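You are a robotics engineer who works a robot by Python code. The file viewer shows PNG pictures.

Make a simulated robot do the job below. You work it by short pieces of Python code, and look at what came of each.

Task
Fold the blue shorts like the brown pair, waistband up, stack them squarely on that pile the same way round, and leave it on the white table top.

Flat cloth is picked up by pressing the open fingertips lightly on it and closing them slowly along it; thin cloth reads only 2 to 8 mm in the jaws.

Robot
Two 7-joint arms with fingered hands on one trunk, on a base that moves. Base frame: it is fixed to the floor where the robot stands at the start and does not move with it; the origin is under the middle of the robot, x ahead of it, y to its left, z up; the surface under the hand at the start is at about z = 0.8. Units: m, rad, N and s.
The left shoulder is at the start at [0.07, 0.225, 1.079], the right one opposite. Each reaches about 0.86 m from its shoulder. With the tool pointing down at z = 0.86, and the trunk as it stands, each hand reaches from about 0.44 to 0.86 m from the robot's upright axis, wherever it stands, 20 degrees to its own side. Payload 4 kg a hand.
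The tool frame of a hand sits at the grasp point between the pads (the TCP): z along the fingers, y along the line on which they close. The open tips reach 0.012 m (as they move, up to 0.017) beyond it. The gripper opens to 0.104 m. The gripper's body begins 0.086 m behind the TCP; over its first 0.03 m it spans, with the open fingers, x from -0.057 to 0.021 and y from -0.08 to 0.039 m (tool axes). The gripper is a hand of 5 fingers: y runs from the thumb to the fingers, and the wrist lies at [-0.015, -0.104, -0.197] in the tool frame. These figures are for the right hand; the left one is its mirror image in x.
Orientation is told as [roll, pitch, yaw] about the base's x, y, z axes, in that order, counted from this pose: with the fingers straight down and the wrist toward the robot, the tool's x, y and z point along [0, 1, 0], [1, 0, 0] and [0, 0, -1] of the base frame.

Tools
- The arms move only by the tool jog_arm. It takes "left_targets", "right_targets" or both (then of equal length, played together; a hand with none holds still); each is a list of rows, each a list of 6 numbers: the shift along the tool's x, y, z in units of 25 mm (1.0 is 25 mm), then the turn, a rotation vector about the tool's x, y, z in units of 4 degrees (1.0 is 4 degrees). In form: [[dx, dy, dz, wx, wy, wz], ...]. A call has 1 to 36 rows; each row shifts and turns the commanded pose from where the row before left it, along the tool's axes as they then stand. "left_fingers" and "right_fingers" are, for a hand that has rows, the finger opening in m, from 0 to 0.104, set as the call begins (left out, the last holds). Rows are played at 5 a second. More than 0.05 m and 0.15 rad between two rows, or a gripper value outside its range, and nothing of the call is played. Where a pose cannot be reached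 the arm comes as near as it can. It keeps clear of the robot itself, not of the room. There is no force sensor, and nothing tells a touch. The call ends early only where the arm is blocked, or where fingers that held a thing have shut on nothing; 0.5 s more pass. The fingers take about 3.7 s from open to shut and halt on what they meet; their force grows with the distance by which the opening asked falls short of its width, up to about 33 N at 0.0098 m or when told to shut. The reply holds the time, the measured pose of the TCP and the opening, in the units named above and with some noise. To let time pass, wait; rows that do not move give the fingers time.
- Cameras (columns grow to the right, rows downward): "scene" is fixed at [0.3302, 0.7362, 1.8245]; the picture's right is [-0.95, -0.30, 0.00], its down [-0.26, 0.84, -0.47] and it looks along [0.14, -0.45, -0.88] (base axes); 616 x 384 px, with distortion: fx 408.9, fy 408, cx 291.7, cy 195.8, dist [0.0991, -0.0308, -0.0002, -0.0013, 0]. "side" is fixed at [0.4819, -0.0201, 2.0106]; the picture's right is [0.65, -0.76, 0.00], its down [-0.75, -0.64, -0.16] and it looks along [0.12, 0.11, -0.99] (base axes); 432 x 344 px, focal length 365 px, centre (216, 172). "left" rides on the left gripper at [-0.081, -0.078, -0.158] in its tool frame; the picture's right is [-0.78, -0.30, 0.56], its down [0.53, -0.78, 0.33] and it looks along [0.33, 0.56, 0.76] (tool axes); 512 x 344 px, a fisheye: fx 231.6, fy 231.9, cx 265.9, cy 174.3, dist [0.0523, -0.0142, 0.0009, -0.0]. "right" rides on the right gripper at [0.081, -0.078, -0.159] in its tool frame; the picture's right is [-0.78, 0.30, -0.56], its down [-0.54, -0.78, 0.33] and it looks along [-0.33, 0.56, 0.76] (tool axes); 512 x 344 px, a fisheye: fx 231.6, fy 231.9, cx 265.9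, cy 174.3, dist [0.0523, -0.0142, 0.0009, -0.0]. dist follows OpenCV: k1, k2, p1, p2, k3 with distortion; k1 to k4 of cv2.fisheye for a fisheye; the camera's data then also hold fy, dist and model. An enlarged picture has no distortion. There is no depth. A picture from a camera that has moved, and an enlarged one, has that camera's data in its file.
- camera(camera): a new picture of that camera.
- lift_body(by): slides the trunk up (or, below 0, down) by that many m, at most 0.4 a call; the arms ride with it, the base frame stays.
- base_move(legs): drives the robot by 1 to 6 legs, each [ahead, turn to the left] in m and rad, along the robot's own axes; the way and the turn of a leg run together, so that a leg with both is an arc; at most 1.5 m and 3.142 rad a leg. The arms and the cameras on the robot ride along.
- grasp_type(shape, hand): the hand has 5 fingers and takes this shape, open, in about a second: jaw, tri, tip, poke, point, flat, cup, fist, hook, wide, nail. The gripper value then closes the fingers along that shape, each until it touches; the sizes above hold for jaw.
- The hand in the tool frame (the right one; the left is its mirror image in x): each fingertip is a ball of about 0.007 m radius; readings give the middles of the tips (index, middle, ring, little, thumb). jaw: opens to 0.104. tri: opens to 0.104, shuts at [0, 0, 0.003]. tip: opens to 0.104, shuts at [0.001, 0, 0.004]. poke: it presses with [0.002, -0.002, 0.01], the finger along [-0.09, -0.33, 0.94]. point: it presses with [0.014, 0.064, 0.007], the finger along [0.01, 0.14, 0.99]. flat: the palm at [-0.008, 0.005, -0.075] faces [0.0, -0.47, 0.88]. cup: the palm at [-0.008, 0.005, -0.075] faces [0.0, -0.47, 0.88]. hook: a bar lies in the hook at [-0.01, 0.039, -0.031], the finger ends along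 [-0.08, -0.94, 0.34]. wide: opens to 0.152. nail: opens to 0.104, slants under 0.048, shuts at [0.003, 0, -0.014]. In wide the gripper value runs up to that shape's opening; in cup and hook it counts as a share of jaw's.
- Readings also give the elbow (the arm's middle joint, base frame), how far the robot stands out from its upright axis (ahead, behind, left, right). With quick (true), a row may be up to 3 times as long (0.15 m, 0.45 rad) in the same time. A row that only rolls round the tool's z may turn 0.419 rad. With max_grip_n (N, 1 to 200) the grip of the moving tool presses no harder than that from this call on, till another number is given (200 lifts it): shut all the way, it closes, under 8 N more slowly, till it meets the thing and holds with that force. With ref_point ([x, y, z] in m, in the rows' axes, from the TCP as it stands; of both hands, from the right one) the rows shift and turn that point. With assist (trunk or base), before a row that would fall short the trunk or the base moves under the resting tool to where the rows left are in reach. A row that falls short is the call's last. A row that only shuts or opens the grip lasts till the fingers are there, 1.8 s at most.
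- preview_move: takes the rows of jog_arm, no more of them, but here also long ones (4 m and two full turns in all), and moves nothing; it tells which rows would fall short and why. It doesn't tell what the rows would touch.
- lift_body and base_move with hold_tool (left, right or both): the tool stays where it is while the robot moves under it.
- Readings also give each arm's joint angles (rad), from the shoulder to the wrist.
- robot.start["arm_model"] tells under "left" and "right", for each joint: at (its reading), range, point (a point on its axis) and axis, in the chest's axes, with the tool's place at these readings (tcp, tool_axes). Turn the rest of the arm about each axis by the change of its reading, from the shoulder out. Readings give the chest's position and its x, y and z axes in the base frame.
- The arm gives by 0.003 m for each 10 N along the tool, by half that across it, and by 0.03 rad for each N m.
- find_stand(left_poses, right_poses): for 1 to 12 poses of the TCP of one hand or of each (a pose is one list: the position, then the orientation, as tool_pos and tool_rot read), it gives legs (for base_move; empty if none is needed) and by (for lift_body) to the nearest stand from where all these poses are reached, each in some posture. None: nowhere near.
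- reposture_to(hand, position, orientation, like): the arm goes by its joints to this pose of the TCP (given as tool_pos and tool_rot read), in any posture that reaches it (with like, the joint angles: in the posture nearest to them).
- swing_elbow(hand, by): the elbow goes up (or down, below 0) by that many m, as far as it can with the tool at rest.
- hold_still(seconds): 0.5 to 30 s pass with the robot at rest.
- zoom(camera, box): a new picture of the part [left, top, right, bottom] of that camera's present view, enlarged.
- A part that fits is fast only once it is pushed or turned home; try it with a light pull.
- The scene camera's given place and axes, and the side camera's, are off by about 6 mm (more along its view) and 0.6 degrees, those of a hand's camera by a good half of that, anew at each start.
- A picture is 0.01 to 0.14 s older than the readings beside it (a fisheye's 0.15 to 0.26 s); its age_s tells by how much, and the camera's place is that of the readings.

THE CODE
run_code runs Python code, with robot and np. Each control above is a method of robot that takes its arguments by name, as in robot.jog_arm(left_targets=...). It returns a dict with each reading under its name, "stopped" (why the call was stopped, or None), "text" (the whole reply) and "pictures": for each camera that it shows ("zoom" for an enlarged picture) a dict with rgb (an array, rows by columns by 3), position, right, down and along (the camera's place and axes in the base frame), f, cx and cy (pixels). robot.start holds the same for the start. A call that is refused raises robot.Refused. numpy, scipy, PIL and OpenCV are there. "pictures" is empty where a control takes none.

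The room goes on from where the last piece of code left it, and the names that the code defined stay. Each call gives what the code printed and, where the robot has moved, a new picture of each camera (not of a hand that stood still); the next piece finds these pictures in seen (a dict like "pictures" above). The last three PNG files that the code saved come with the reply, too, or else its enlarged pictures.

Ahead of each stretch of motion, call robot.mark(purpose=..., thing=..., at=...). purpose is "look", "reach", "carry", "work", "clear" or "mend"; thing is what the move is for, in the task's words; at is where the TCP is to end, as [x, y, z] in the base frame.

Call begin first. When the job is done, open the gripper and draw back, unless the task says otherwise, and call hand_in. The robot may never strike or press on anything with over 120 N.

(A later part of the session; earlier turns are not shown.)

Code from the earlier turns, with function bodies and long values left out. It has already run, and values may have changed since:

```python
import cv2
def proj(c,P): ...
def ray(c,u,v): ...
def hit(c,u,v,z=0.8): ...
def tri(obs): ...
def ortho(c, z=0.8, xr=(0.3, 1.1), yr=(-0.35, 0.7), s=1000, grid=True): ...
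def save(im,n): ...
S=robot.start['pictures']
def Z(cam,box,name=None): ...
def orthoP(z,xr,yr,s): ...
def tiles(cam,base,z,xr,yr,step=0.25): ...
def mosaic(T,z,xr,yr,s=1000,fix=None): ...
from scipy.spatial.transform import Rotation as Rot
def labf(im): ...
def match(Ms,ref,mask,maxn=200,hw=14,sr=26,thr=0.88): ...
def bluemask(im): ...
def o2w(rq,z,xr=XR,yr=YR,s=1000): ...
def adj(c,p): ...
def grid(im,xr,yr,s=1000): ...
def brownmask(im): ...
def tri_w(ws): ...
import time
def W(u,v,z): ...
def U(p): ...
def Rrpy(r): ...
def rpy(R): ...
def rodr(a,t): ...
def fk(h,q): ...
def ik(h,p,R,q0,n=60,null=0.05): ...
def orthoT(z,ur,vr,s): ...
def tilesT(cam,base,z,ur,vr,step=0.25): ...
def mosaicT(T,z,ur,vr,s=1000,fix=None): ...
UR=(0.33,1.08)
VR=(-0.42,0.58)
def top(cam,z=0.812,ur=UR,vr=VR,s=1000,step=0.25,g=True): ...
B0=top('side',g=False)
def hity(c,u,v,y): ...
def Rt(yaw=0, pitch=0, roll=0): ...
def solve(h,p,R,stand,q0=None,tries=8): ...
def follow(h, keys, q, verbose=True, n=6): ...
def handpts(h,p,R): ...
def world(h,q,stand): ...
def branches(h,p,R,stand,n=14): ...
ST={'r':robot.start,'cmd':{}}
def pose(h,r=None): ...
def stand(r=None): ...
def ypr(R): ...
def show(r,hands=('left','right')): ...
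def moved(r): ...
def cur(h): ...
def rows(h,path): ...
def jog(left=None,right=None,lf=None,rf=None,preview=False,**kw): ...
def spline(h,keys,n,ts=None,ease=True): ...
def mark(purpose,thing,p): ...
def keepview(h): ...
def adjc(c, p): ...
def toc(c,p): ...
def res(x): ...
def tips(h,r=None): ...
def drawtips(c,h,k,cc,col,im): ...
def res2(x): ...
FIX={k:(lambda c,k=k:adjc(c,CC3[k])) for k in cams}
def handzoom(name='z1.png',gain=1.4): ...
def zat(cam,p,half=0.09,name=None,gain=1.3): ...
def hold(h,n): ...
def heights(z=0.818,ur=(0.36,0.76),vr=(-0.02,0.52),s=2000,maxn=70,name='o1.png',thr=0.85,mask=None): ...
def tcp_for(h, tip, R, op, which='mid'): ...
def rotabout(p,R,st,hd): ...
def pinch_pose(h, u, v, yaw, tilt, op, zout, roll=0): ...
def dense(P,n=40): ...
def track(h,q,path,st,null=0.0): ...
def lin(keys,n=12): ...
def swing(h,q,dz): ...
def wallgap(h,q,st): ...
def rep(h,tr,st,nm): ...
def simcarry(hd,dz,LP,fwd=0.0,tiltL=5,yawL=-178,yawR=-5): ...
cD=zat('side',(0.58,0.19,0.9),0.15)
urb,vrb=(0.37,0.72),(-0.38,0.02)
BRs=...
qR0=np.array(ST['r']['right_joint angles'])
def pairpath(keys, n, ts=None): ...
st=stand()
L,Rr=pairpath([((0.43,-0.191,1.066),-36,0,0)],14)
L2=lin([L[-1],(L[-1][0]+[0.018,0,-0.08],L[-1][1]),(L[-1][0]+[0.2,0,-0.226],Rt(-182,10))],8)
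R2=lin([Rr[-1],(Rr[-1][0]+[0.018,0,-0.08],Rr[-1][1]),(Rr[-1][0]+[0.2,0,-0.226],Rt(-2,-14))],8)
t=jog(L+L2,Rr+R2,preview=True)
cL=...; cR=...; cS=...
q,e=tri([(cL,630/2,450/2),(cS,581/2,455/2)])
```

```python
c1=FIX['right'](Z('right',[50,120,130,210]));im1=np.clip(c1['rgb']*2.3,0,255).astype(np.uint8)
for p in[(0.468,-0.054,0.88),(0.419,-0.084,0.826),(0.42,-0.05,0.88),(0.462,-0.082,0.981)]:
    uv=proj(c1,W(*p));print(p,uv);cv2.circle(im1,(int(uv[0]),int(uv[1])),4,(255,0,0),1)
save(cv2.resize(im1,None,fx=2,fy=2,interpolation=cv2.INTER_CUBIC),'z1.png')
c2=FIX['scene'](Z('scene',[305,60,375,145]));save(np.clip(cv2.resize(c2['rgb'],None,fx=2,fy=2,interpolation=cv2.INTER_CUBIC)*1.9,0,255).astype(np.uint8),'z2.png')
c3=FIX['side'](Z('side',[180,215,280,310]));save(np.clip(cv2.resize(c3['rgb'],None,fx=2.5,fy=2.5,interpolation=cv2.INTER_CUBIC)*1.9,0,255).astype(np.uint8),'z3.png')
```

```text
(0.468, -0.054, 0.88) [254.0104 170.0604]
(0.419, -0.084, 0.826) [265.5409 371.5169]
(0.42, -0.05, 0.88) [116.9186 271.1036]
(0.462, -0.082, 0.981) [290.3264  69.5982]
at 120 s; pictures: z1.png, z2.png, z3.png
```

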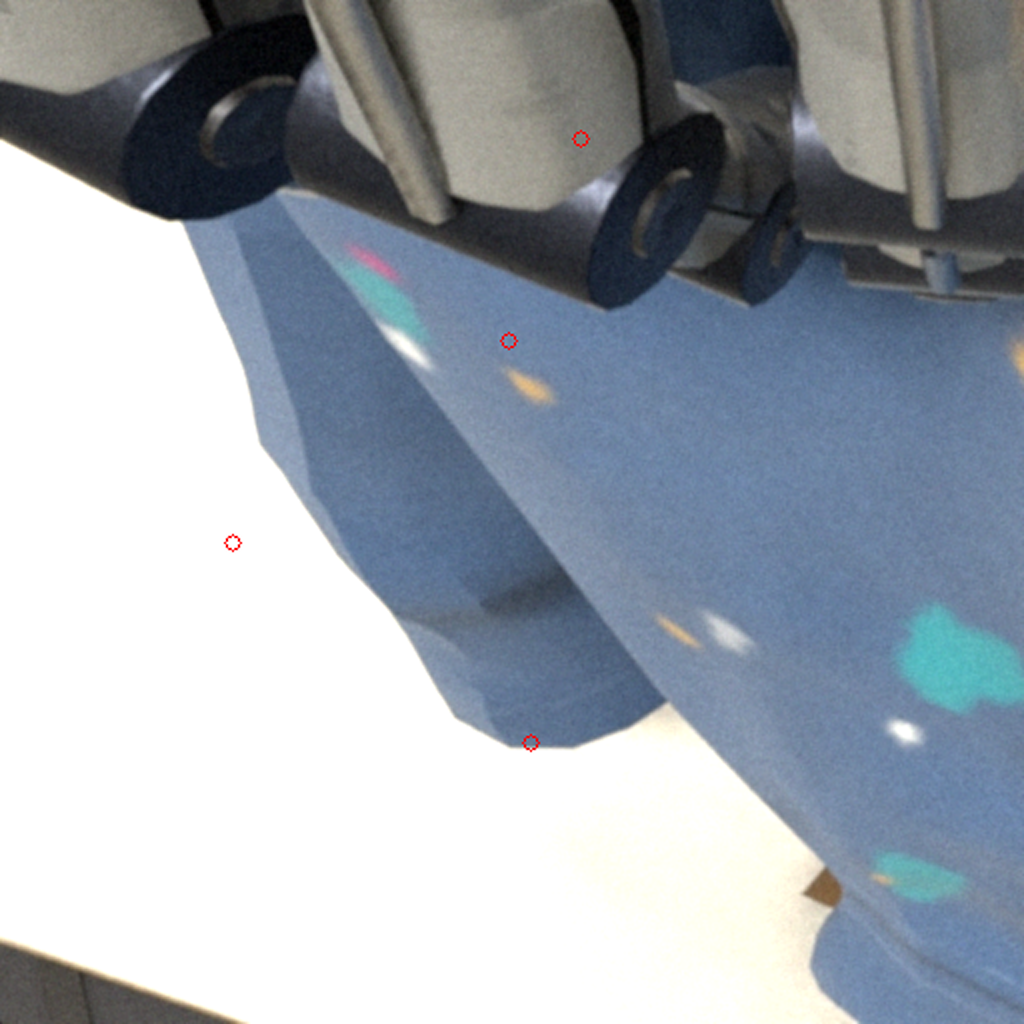

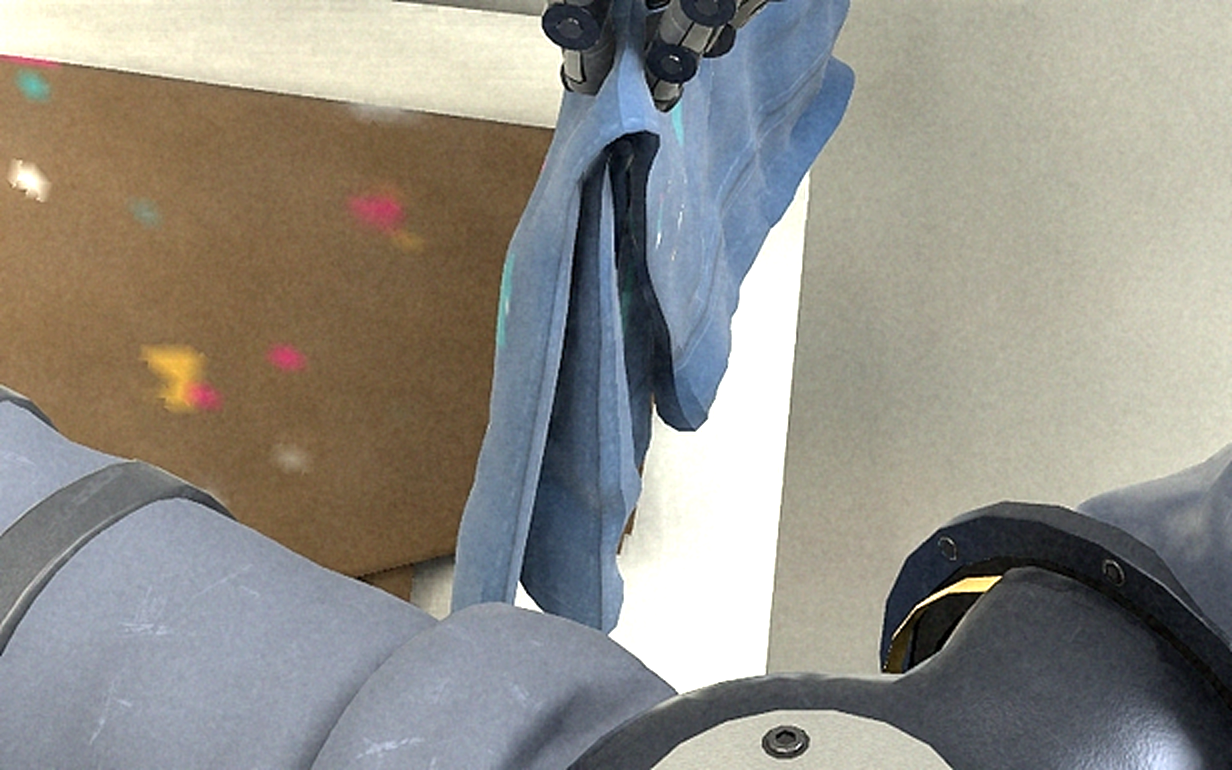

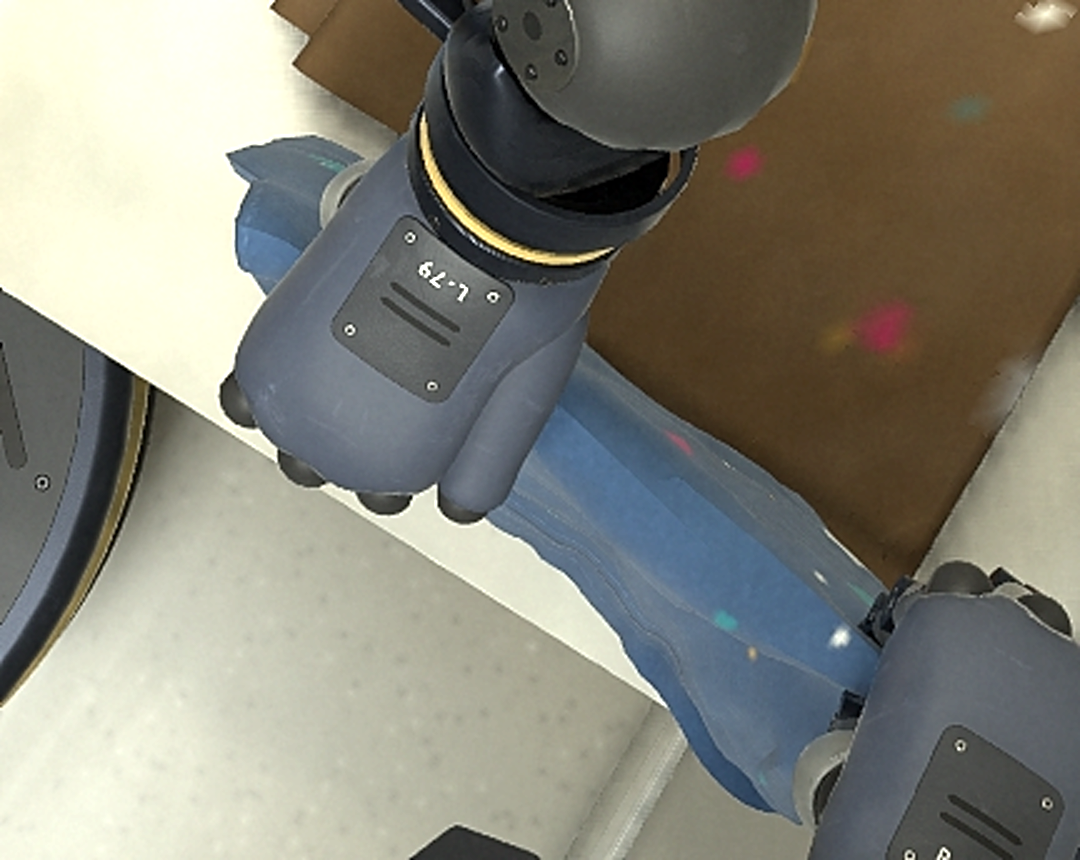

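```python
q,e=tri([(c3,228/2.5,155/2.5),(cL,758/2,455/2)]);print('outer hem corner',U(q).round(3),np.round(e,4))
for nm,a,b in[('inner kink',(260,440),(640,490)),('inner lower kink',(410,635),(622,578)),('inner corner',(455,716),(612,632)),('inner bottom',(575,747),(545,612))]:
    q,e=tri([(c1,a[0]/2,a[1]/2),(c2,b[0]/2,b[1]/2)]);print(nm,U(q).round(3),np.round(e,4),'side px',proj(c3,q)*2.5)
for z in(0.83,0.85,0.87,0.89):print(z,U(hit(c1,455/2,716/2,z)).round(3),proj(c3,hit(c1,455/2,716/2,z))*2.5,proj(c2,hit(c1,455/2,716/2,z))*2)
```

```text
outer hem corner [ 0.455 -0.049  0.848] [0.0116 0.0116]
inner kink [ 0.42  -0.062  0.93 ] [0.004 0.004] side px [227.968 261.381]
inner lower kink [ 0.418 -0.073  0.872] [0.0016 0.0016] side px [259.6289 277.9216]
inner corner [ 0.416 -0.076  0.839] [0. 0.] side px [269.295  283.6824]
inner bottom [ 0.43  -0.09   0.824] [0.0084 0.0084] side px [327.2655 269.2539]
0.83 [ 0.418 -0.073  0.83 ] [266.0735 275.0037] [604.0322 655.0496]
0.85 [ 0.414 -0.079  0.85 ] [272.9891 294.1206] [622.1624 604.7589]
0.87 [ 0.411 -0.085  0.87 ] [280.1604 313.9446] [640.7527 553.1919]
0.89 [ 0.408 -0.091  0.89 ] [287.6021 334.5156] [659.8208 500.2993]
at 120 s; pictures: none, as the robot has not moved
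```

```python
ST['cmd']={}
L,Rr=pairpath([((0.438,-0.191,1.02),0,0,0),((0.456,-0.191,0.987),0,0,0),((0.53,-0.191,0.925),0,3,-5)],14,ts=[0.28,0.5,1])
print(ypr(L[-1][1]),ypr(Rr[-1][1]))
t=jog(L,Rr,preview=True)
if t.startswith('every row'):
    r=jog(L,Rr)
    save(np.clip(Z('right',[20,100,320,344])['rgb']*1.6,0,255).astype(np.uint8),'z1.png')
    zat('scene',(0.5,-0.17,0.86),0.17,'z2.png',1.6);save(top('side',z=0.825,ur=(0.33,0.735),vr=(-0.385,0.02),s=2000,step=0.135),'o3.png')
```

```text
[177.7534   3.1719   0.1148] [-2.0704 -4.4843 -0.2873]
every row is in reach
left fingertips at the last pose, as now bent (base frame): [[0.537, -0.008, 0.921], [0.542, -0.024, 0.921], [0.547, -0.04, 0.926], [0.546, -0.056, 0.937], [0.556, -0.008, 0.921]]
right fingertips at the last pose, as now bent (base frame): [[0.568, -0.187, 0.921], [0.568, -0.204, 0.921], [0.569, -0.221, 0.925], [0.572, -0.235, 0.938], [0.551, -0.195, 0.925]]
t 122.8 stopped None stand [  0.178   0.205 -44.673   1.24 ]
  left [ 0.5323 -0.1014  0.9255] ypr [177.9   3.2   0.2] open 0.0 q [ 1.15  0.39 -1.29  1.37  1.87 -1.53 -1.49] elb [0.67 0.19 1.12]
  right [ 0.527  -0.2787  0.9264] ypr [-2.2 -4.4 -0.3] open 0.0 q [ 0.78  0.42 -0.7   1.59  0.83 -1.37 -0.05] elb [ 0.15 -0.25  1.03]
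at 123 s; pictures: scene, right, left, side, z1.png, z2.png, o3.png
```

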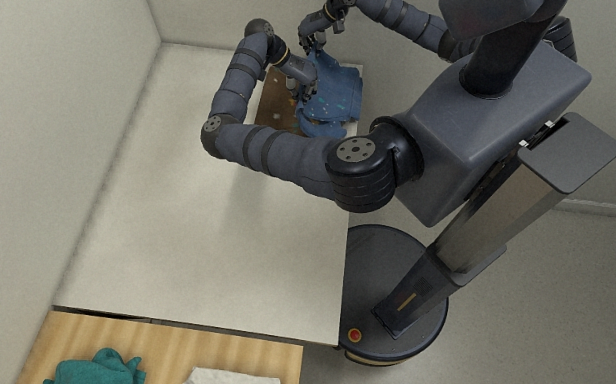

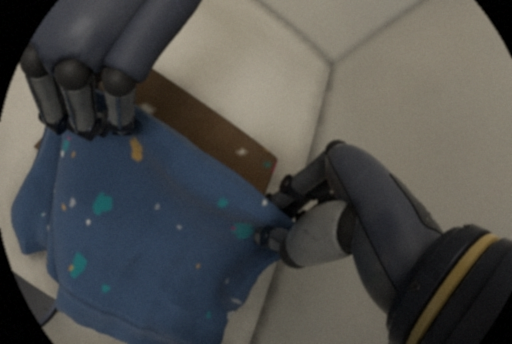

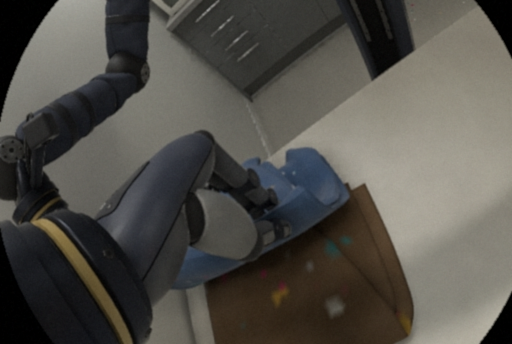

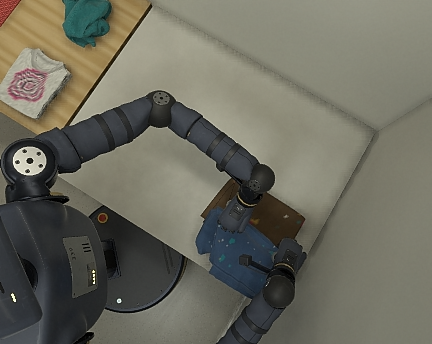

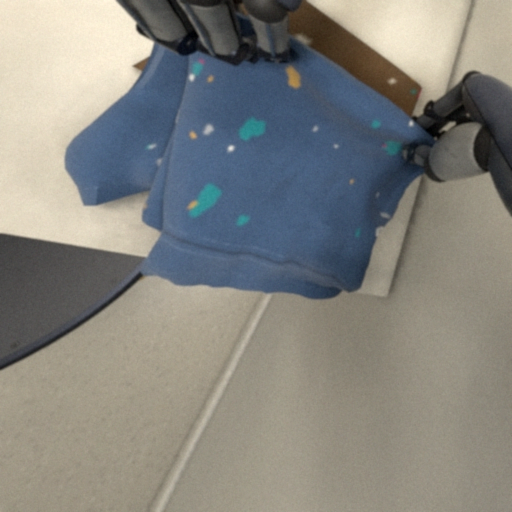

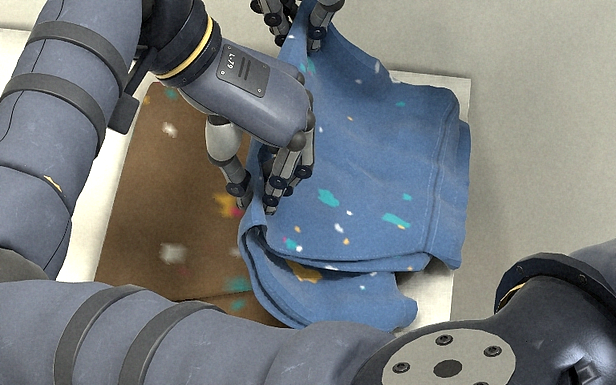

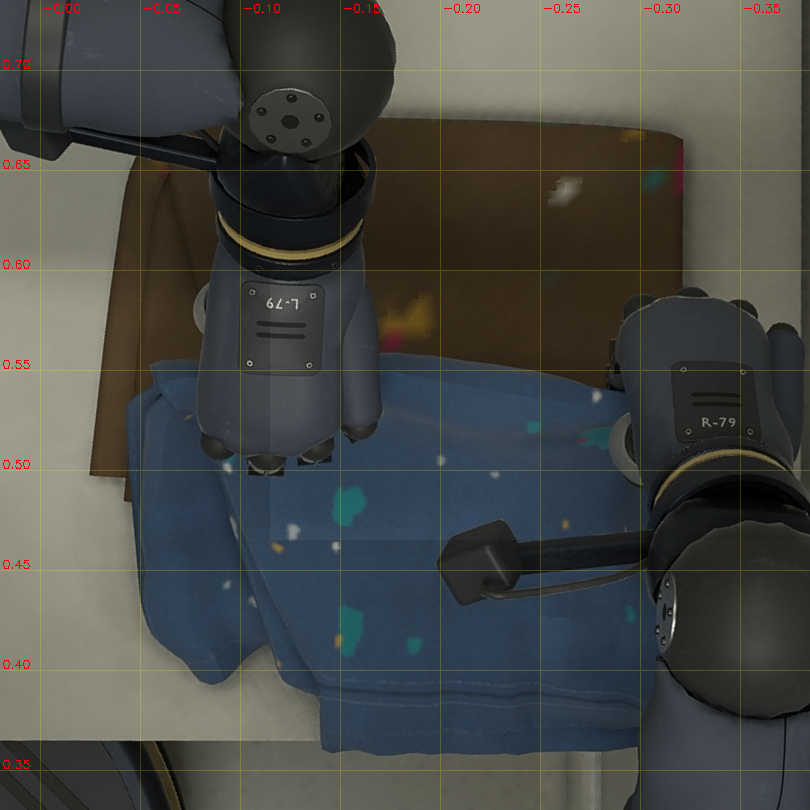

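```python
L,Rr=pairpath([((0.575,-0.191,0.908),0,2,-3),((0.616,-0.191,0.856),0,6,-8)],11,ts=[0.45,1])
t=jog(L,Rr,preview=True)
if t.startswith('every row'):
    r=jog(L,Rr)
    handzoom('z1.png',1.5)
    zat('scene',(0.54,-0.17,0.84),0.17,'z2.png',1.6);save(top('side',z=0.825,ur=(0.33,0.735),vr=(-0.385,0.02),s=2000,step=0.135),'o3.png')
```

```text
every row is in reach
left fingertips at the last pose, as now bent (base frame): [[0.622, 0.006, 0.853], [0.626, -0.01, 0.852], [0.632, -0.026, 0.858], [0.633, -0.042, 0.869], [0.64, 0.006, 0.851]]
right fingertips at the last pose, as now bent (base frame): [[0.652, -0.173, 0.851], [0.652, -0.19, 0.852], [0.654, -0.207, 0.856], [0.658, -0.221, 0.869], [0.635, -0.181, 0.857]]
t 125.6 stopped None stand [  0.178   0.205 -44.673   1.24 ]
  left [ 0.6181 -0.1013  0.8576] ypr [177.8   9.2   0.4] open 0.0 q [ 1.1   0.29 -1.26  0.82  1.89 -1.67 -1.94] elb [0.65 0.17 1.1 ]
  right [ 0.6129 -0.2789  0.8571] ypr [ -1.9 -12.5  -0.3] open 0.0 q [ 0.94  0.11 -0.81  0.97  0.76 -1.24 -0.19] elb [ 0.25 -0.21  1.06]
at 126 s; pictures: scene, right, left, side, z1.png, z2.png, o3.png
```

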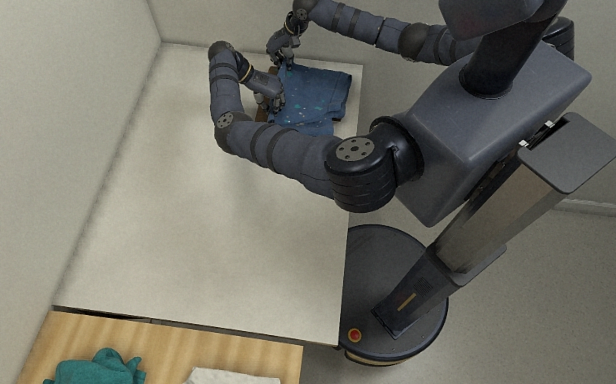

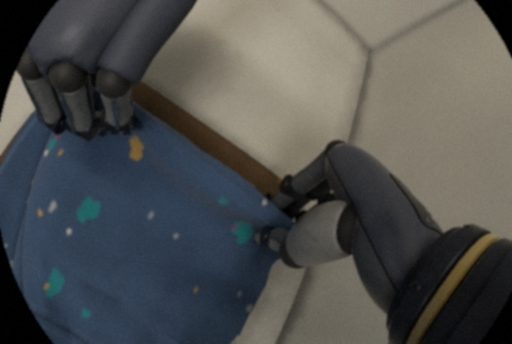

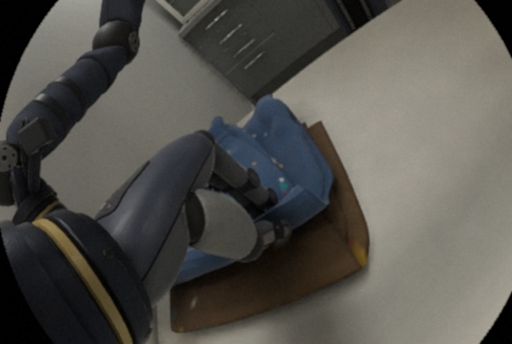

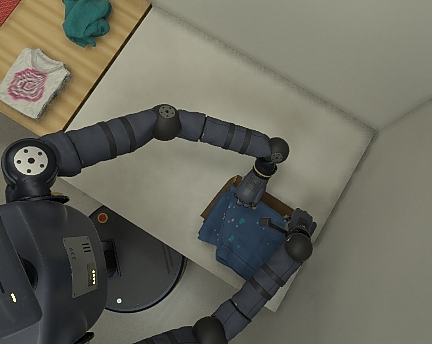

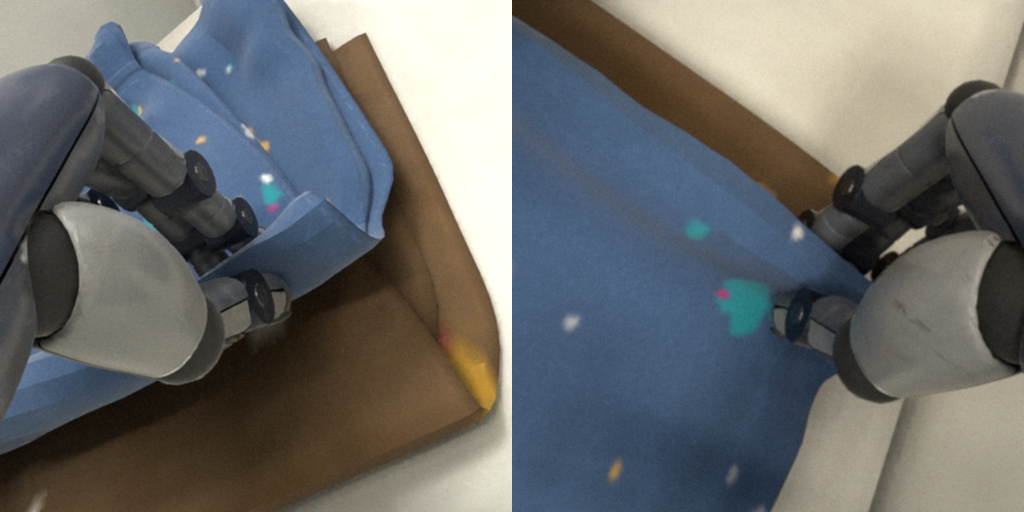

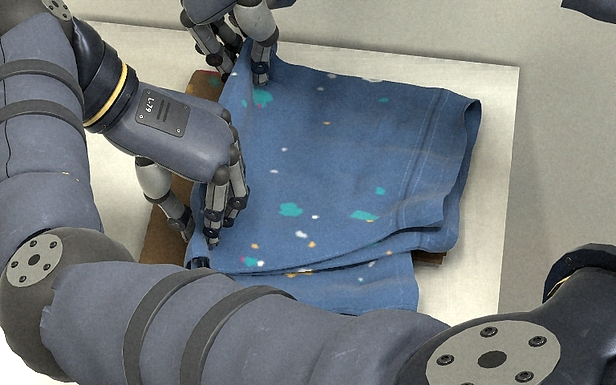

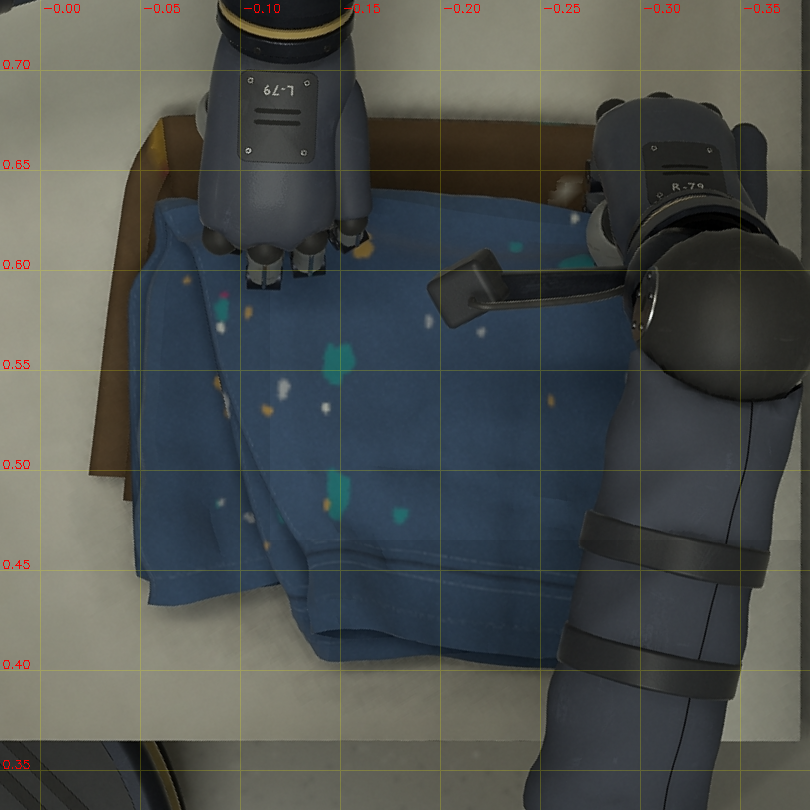

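```python
save(top('scene',z=0.83,ur=(0.33,0.735),vr=(-0.385,0.02),s=2000,step=0.135),'o1.png')
save(np.clip(cv2.resize(Z('right',[130,200,330,344])['rgb'],None,fx=1.5,fy=1.5)*1.6,0,255).astype(np.uint8),'z2.png')
c=FIX['right'](robot.camera(camera='right')['pictures']['right'])
for uv in[(268,275),(258,300),(247,320),(236,340)]:print([U(hit(c,*uv,z)).round(3) for z in(0.825,0.835)])
```

```text
[array([ 0.57 , -0.32 ,  0.825]), array([ 0.57 , -0.314,  0.835])]
[array([ 0.543, -0.321,  0.825]), array([ 0.544, -0.314,  0.835])]
[array([ 0.519, -0.319,  0.825]), array([ 0.522, -0.312,  0.835])]
[array([ 0.496, -0.316,  0.825]), array([ 0.499, -0.31 ,  0.835])]
at 126 s; pictures: o1.png, z2.png
```

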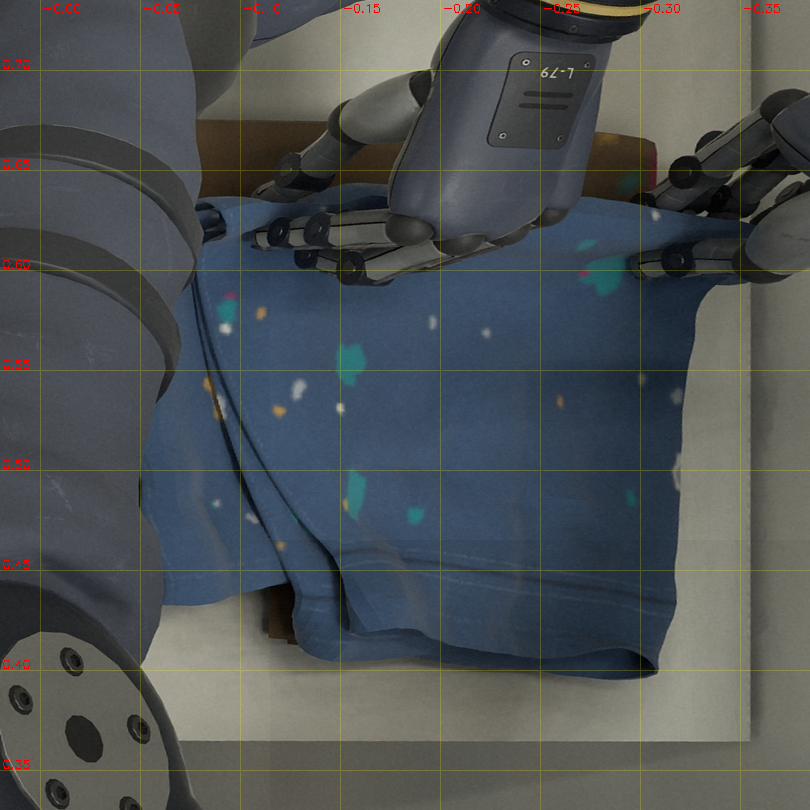

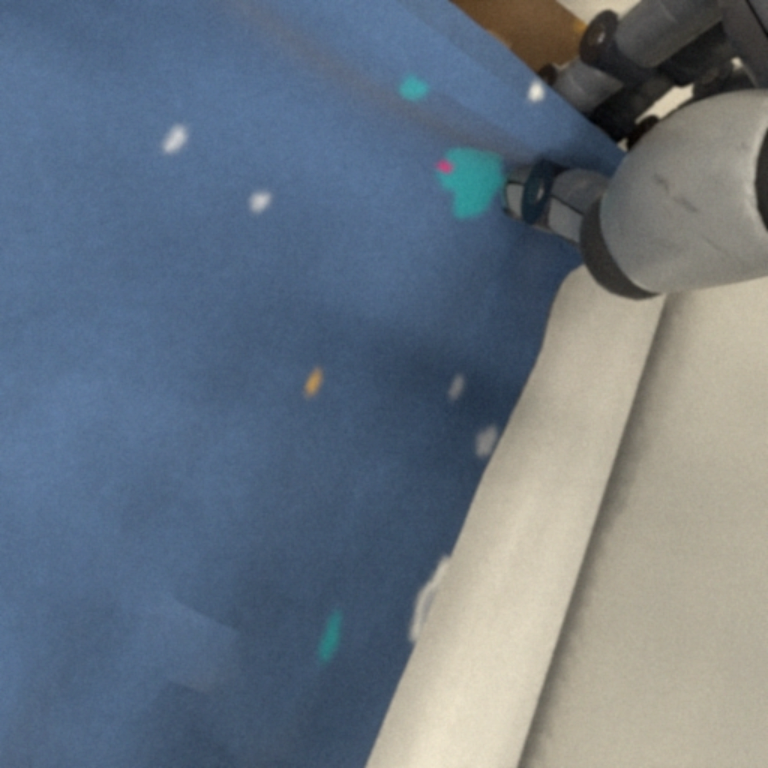

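```python
ST['cmd']={}
L=spline('left',[((0.639,-0.101,0.84),Rt(178,12))],5);Rr=spline('right',[((0.637,-0.279,0.84),Rt(-2,-16))],5)
L2=lin([L[-1],((0.655,-0.101,0.849),Rt(180,2))],11);R2=lin([Rr[-1],((0.653,-0.279,0.851),Rt(-2,-5))],11)
t=jog(L+L2,Rr+R2,preview=True)
if t.startswith('every row'):
    r=jog(L,Rr)
    mark('clear','folded blue shorts',(0.653,-0.27,0.93))
    r=jog(L2,R2,lf=0.065,rf=0.065);time.sleep(0.8)
    handzoom('z1.png',1.5)
    zat('scene',(0.57,-0.17,0.84),0.17,'z2.png',1.6);save(top('side',z=0.825,ur=(0.33,0.735),vr=(-0.385,0.02),s=2000,step=0.135),'o3.png')
```

```text
every row is in reach
left fingertips at the last pose, as now bent (base frame): [[0.659, 0.013, 0.844], [0.664, -0.004, 0.843], [0.669, -0.019, 0.849], [0.669, -0.035, 0.86], [0.677, 0.013, 0.844]]
right fingertips at the last pose, as now bent (base frame): [[0.692, -0.166, 0.846], [0.692, -0.183, 0.846], [0.693, -0.2, 0.85], [0.696, -0.215, 0.863], [0.675, -0.174, 0.849]]
t 127.3 stopped None stand [  0.178   0.205 -44.673   1.24 ]
  left [ 0.6385 -0.1007  0.8402] ypr [178.   12.2  -0.1] open 0.0 q [ 1.13  0.17 -1.25  0.48  1.89 -1.76 -2.13] elb [0.63 0.13 1.1 ]
  right [ 0.636  -0.2789  0.8406] ypr [ -2.3 -16.1  -0.1] open 0.0 q [ 1.04 -0.04 -0.82  0.64  0.77 -1.18 -0.27] elb [ 0.3  -0.19  1.09]
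t 130.2 stopped None stand [  0.178   0.205 -44.673   1.24 ]
  left [ 0.6565 -0.0991  0.848 ] ypr [-179.9    1.9   -0.6] open 0.0642 q [ 1.15  0.3  -1.33  0.78  1.84 -1.61 -1.95] elb [0.65 0.16 1.11]
  right [ 0.6521 -0.2787  0.8507] ypr [-2.3 -5.5  0.1] open 0.0644 q [ 0.97  0.06 -0.83  0.85  0.8  -1.06 -0.23] elb [ 0.27 -0.2   1.06]
at 130 s; pictures: scene, right, left, side, z1.png, z2.png, o3.png
```

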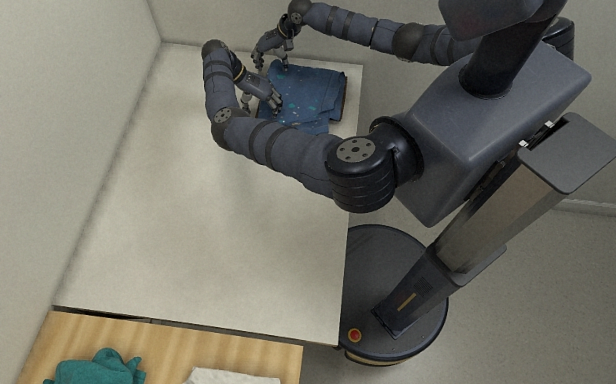

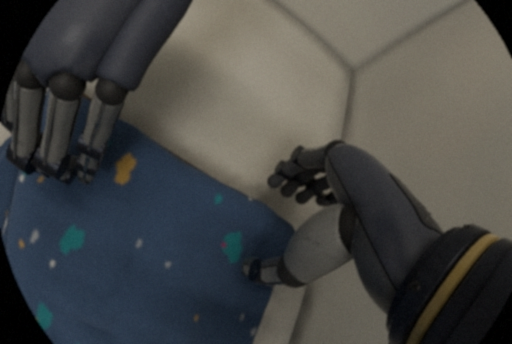

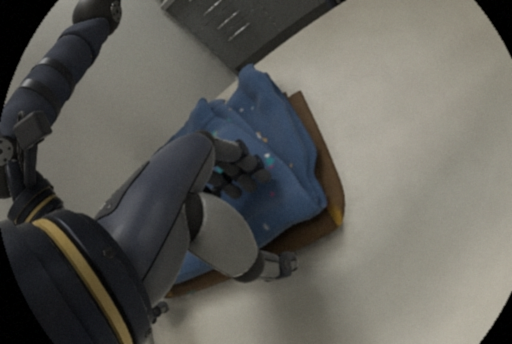

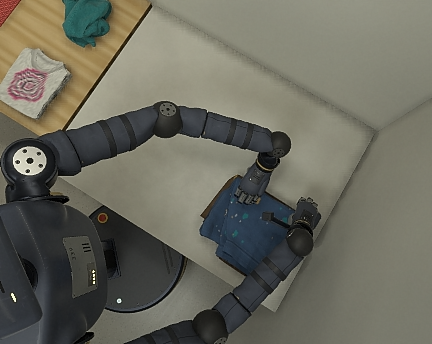

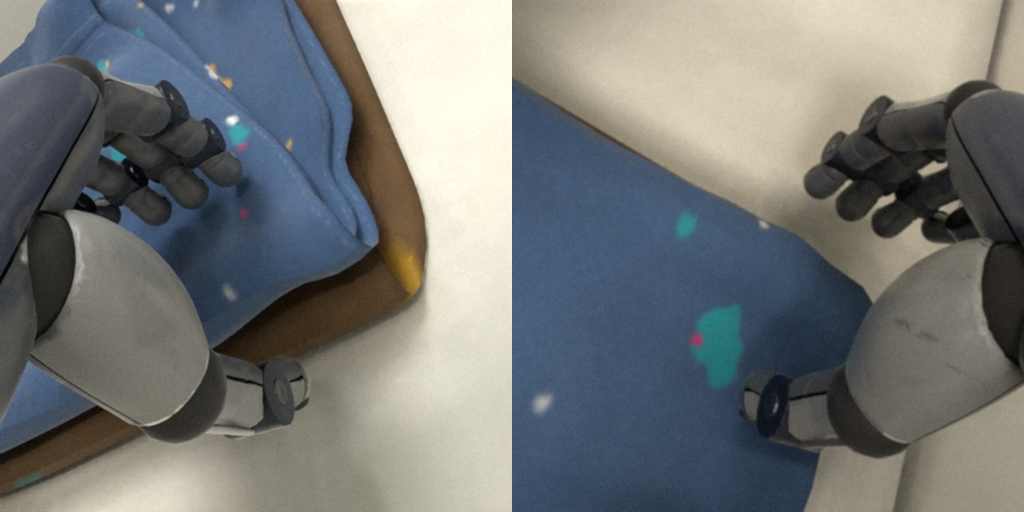

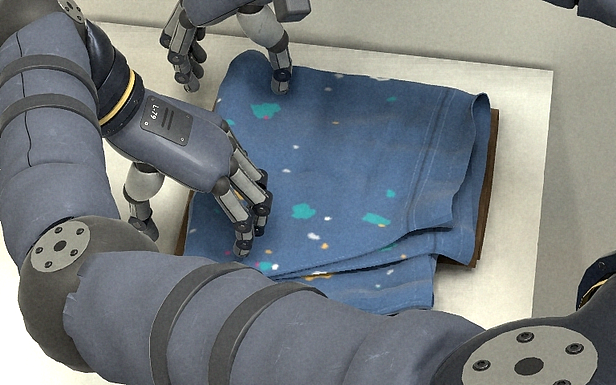

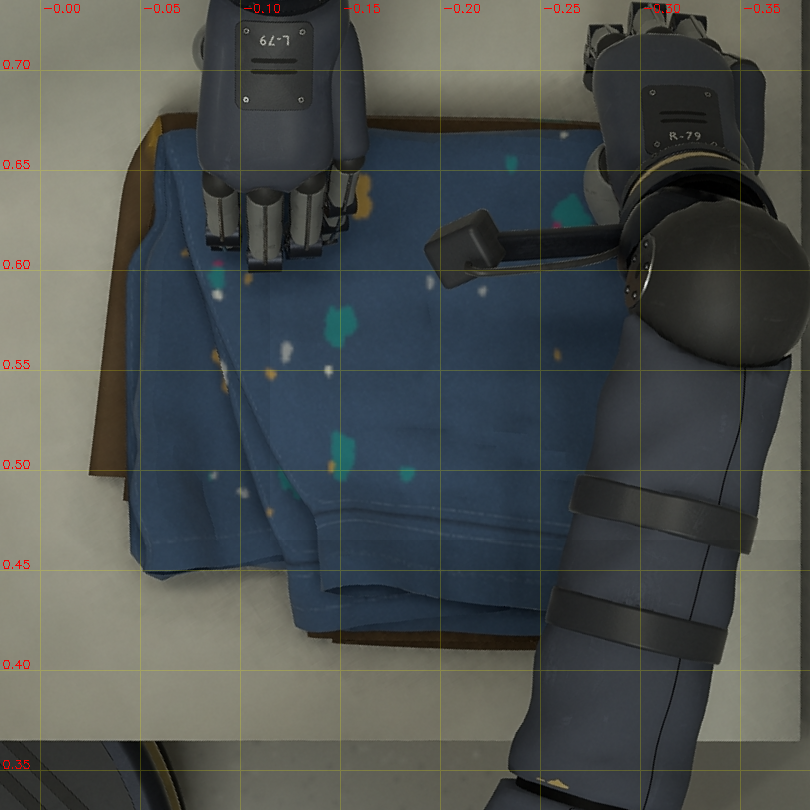

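```python
ST['cmd']={};st=stand()
mark('clear','folded blue shorts',(0.46,-0.25,1.06))
L=spline('left',[((0.66,-0.095,0.92),Rt(-176,0)),((0.70,0.14,1.03),Rt(-120,0))],16,ts=[0.3,1]);Rr=spline('right',[((0.65,-0.275,0.92),Rt(-2,-3)),((0.40,-0.25,1.07),Rt(-15,0))],16,ts=[0.3,1])
rep('right',track('right',np.array(ST['r']['right_joint angles']),Rr,st),st,'all');rep('left',track('left',np.array(ST['r']['left_joint angles']),L,st),st,'all')
t=jog(L,Rr,preview=True)
g=min(wallgap('right',a[0],st) for a in track('right',np.array(ST['r']['right_joint angles']),Rr,st))
if t.startswith('every row') and g>0.04:
    r=jog(L,Rr,lf=0.1,rf=0.1);time.sleep(1)
    ur,vr=(0.33,0.735),(-0.385,0.02)
    Hh,Ms=heights(z=0.83,ur=ur,vr=vr,maxn=70);save(grid(Ms['scene'],ur,vr,2000),'o2.png')
    zat('scene',(0.55,-0.17,0.83),0.16,'z3.png',1.4)
```

```text
right all err 0.0000 gap 0.051 marg [1.92 0.46 1.74 0.31 1.88 0.3  2.59] q [ 0.77  0.7  -0.47  2.2   0.98 -1.71  0.41] elb [ 0.06 -0.29  1.07]
   left all err 0.0000 gap 0.230 marg [1.74 0.71 1.24 0.56 0.83 0.38 1.08] q [ 1.09  1.46 -1.1   1.96  2.03 -1.17 -0.94] elb [0.65 0.51 1.22]
every row is in reach
left fingertips at the last pose, as now bent (base frame): [[0.648, 0.214, 1.026], [0.664, 0.208, 1.026], [0.679, 0.203, 1.03], [0.692, 0.196, 1.043], [0.682, 0.288, 1.027]]
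right fingertips at the last pose, as now bent (base frame): [[0.474, -0.183, 1.066], [0.472, -0.2, 1.065], [0.47, -0.216, 1.069], [0.471, -0.231, 1.081], [0.392, -0.181, 1.065]]
t 134.5 stopped None stand [  0.178   0.205 -44.673   1.241]
  left [0.6994 0.1403 1.0297] ypr [-120.    -0.1    0. ] open 0.0955 q [ 1.08  1.47 -1.09  1.97  2.02 -1.16 -0.93] elb [0.65 0.51 1.23]
  right [ 0.3978 -0.2507  1.0687] ypr [-14.9   0.2  -0.1] open 0.0965 q [ 0.75  0.7  -0.45  2.22  0.98 -1.71  0.39] elb [ 0.06 -0.28  1.06]
at 135 s; pictures: scene, right, left, side, o1.png, o2.png, z3.png
```

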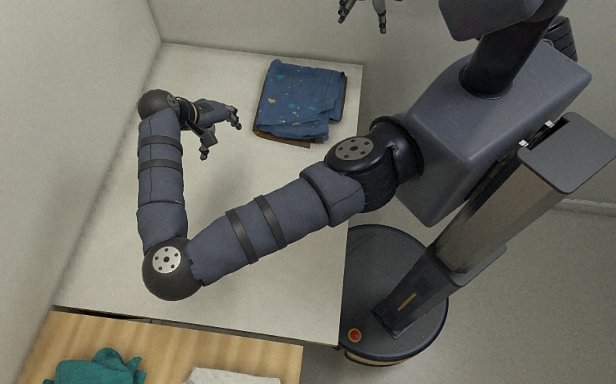

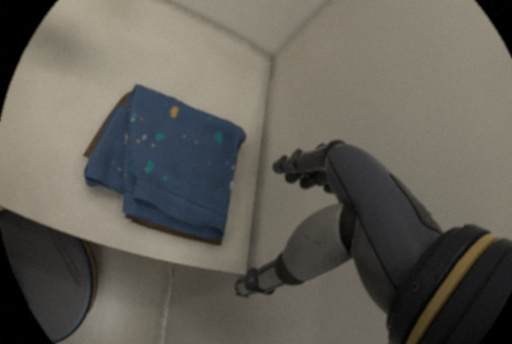

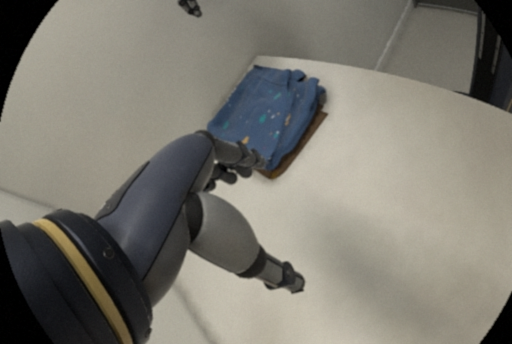

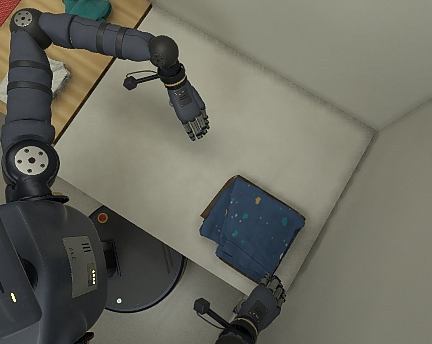

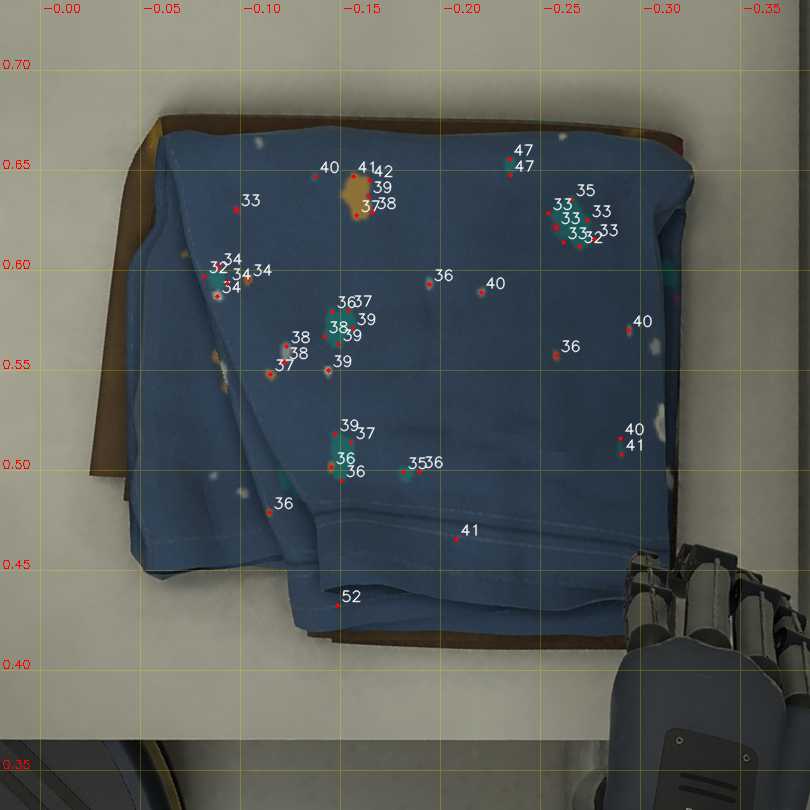

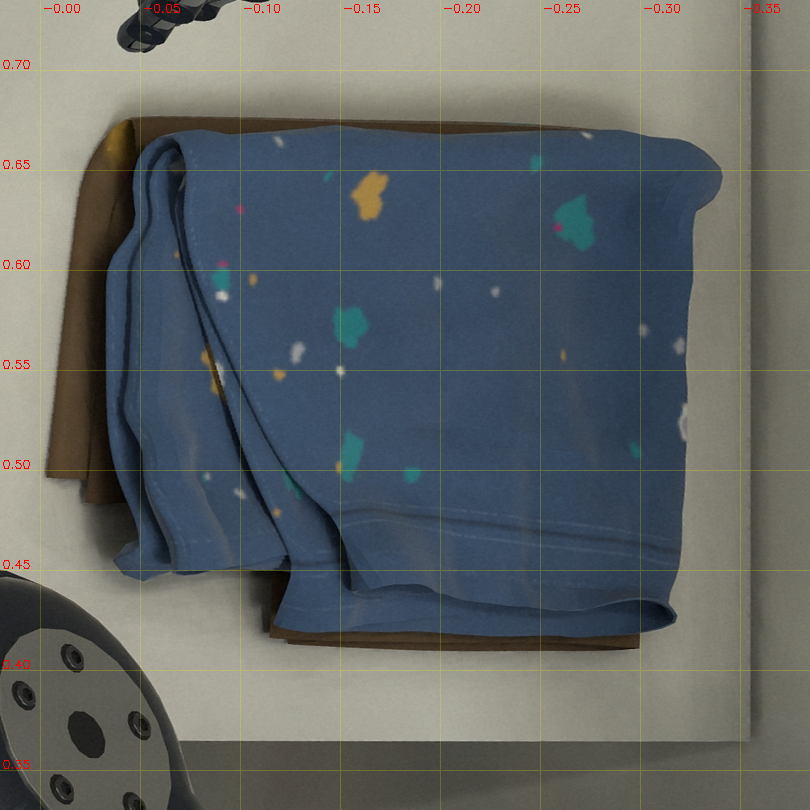

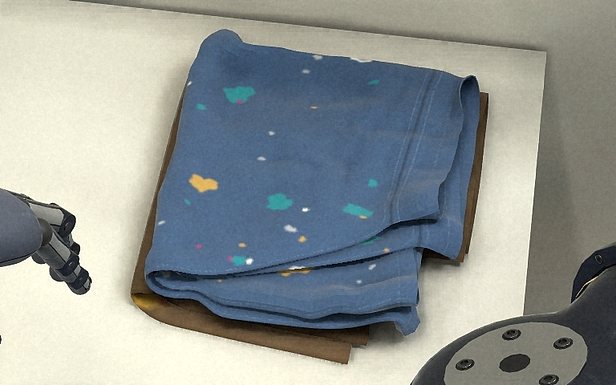

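```python
a=zat('scene',(0.47,-0.06,0.82),0.055)['rgb'];b=Z('left',[280,60,345,140])['rgb'];c=Z('right',[70,130,150,220])['rgb']
im=np.zeros((512,616+1024,3),np.uint8);im[:385,:616]=a;im[:,616:1128]=b;im[:,1128:]=c;save(np.clip(im*1.6,0,255).astype(np.uint8),'z1.png')
save(np.clip(cv2.resize(Z('right',[70,70,260,260])['rgb'],None,fx=1.7,fy=1.7,interpolation=cv2.INTER_CUBIC)*1.6,0,255).astype(np.uint8),'z2.png')
n1=robot.camera(camera='scene')['pictures']['scene']['rgb'];n2=robot.camera(camera='side')['pictures']['side']['rgb']
im=np.zeros((768,616+432,3),np.uint8);im[:384,:616]=S['scene']['rgb'];im[384:,:616]=n1;im[:344,616:]=S['side']['rgb'];im[384:728,616:]=n2;save(im,'z3.png')
m=bluemask(Ms['side']);rr,qq=np.nonzero(m);print('blue centre',ur[1]-rr.mean()/2000,vr[1]-qq.mean()/2000,'area',m.sum()/4e6)
m=brownmask(B0);rr,qq=np.nonzero(m);print('brown centre (partly hidden view)',UR[1]-rr.mean()/1000,VR[1]-qq.mean()/1000)
m=brownmask(BRs);rr,qq=np.nonzero(m);print('brown centre',urb[1]-rr.mean()/2000,vrb[1]-qq.mean()/2000,'area',m.sum()/4e6)
```

```text
blue centre 0.5486533283699925 -0.18139301887024004 area 0.06111475
brown centre (partly hidden view) 0.569636807056487 -0.24016271394357147
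brown centre 0.5541338235451518 -0.1821859522560804 area 0.07007175
at 135 s; pictures: z1.png, z2.png, z3.png
```

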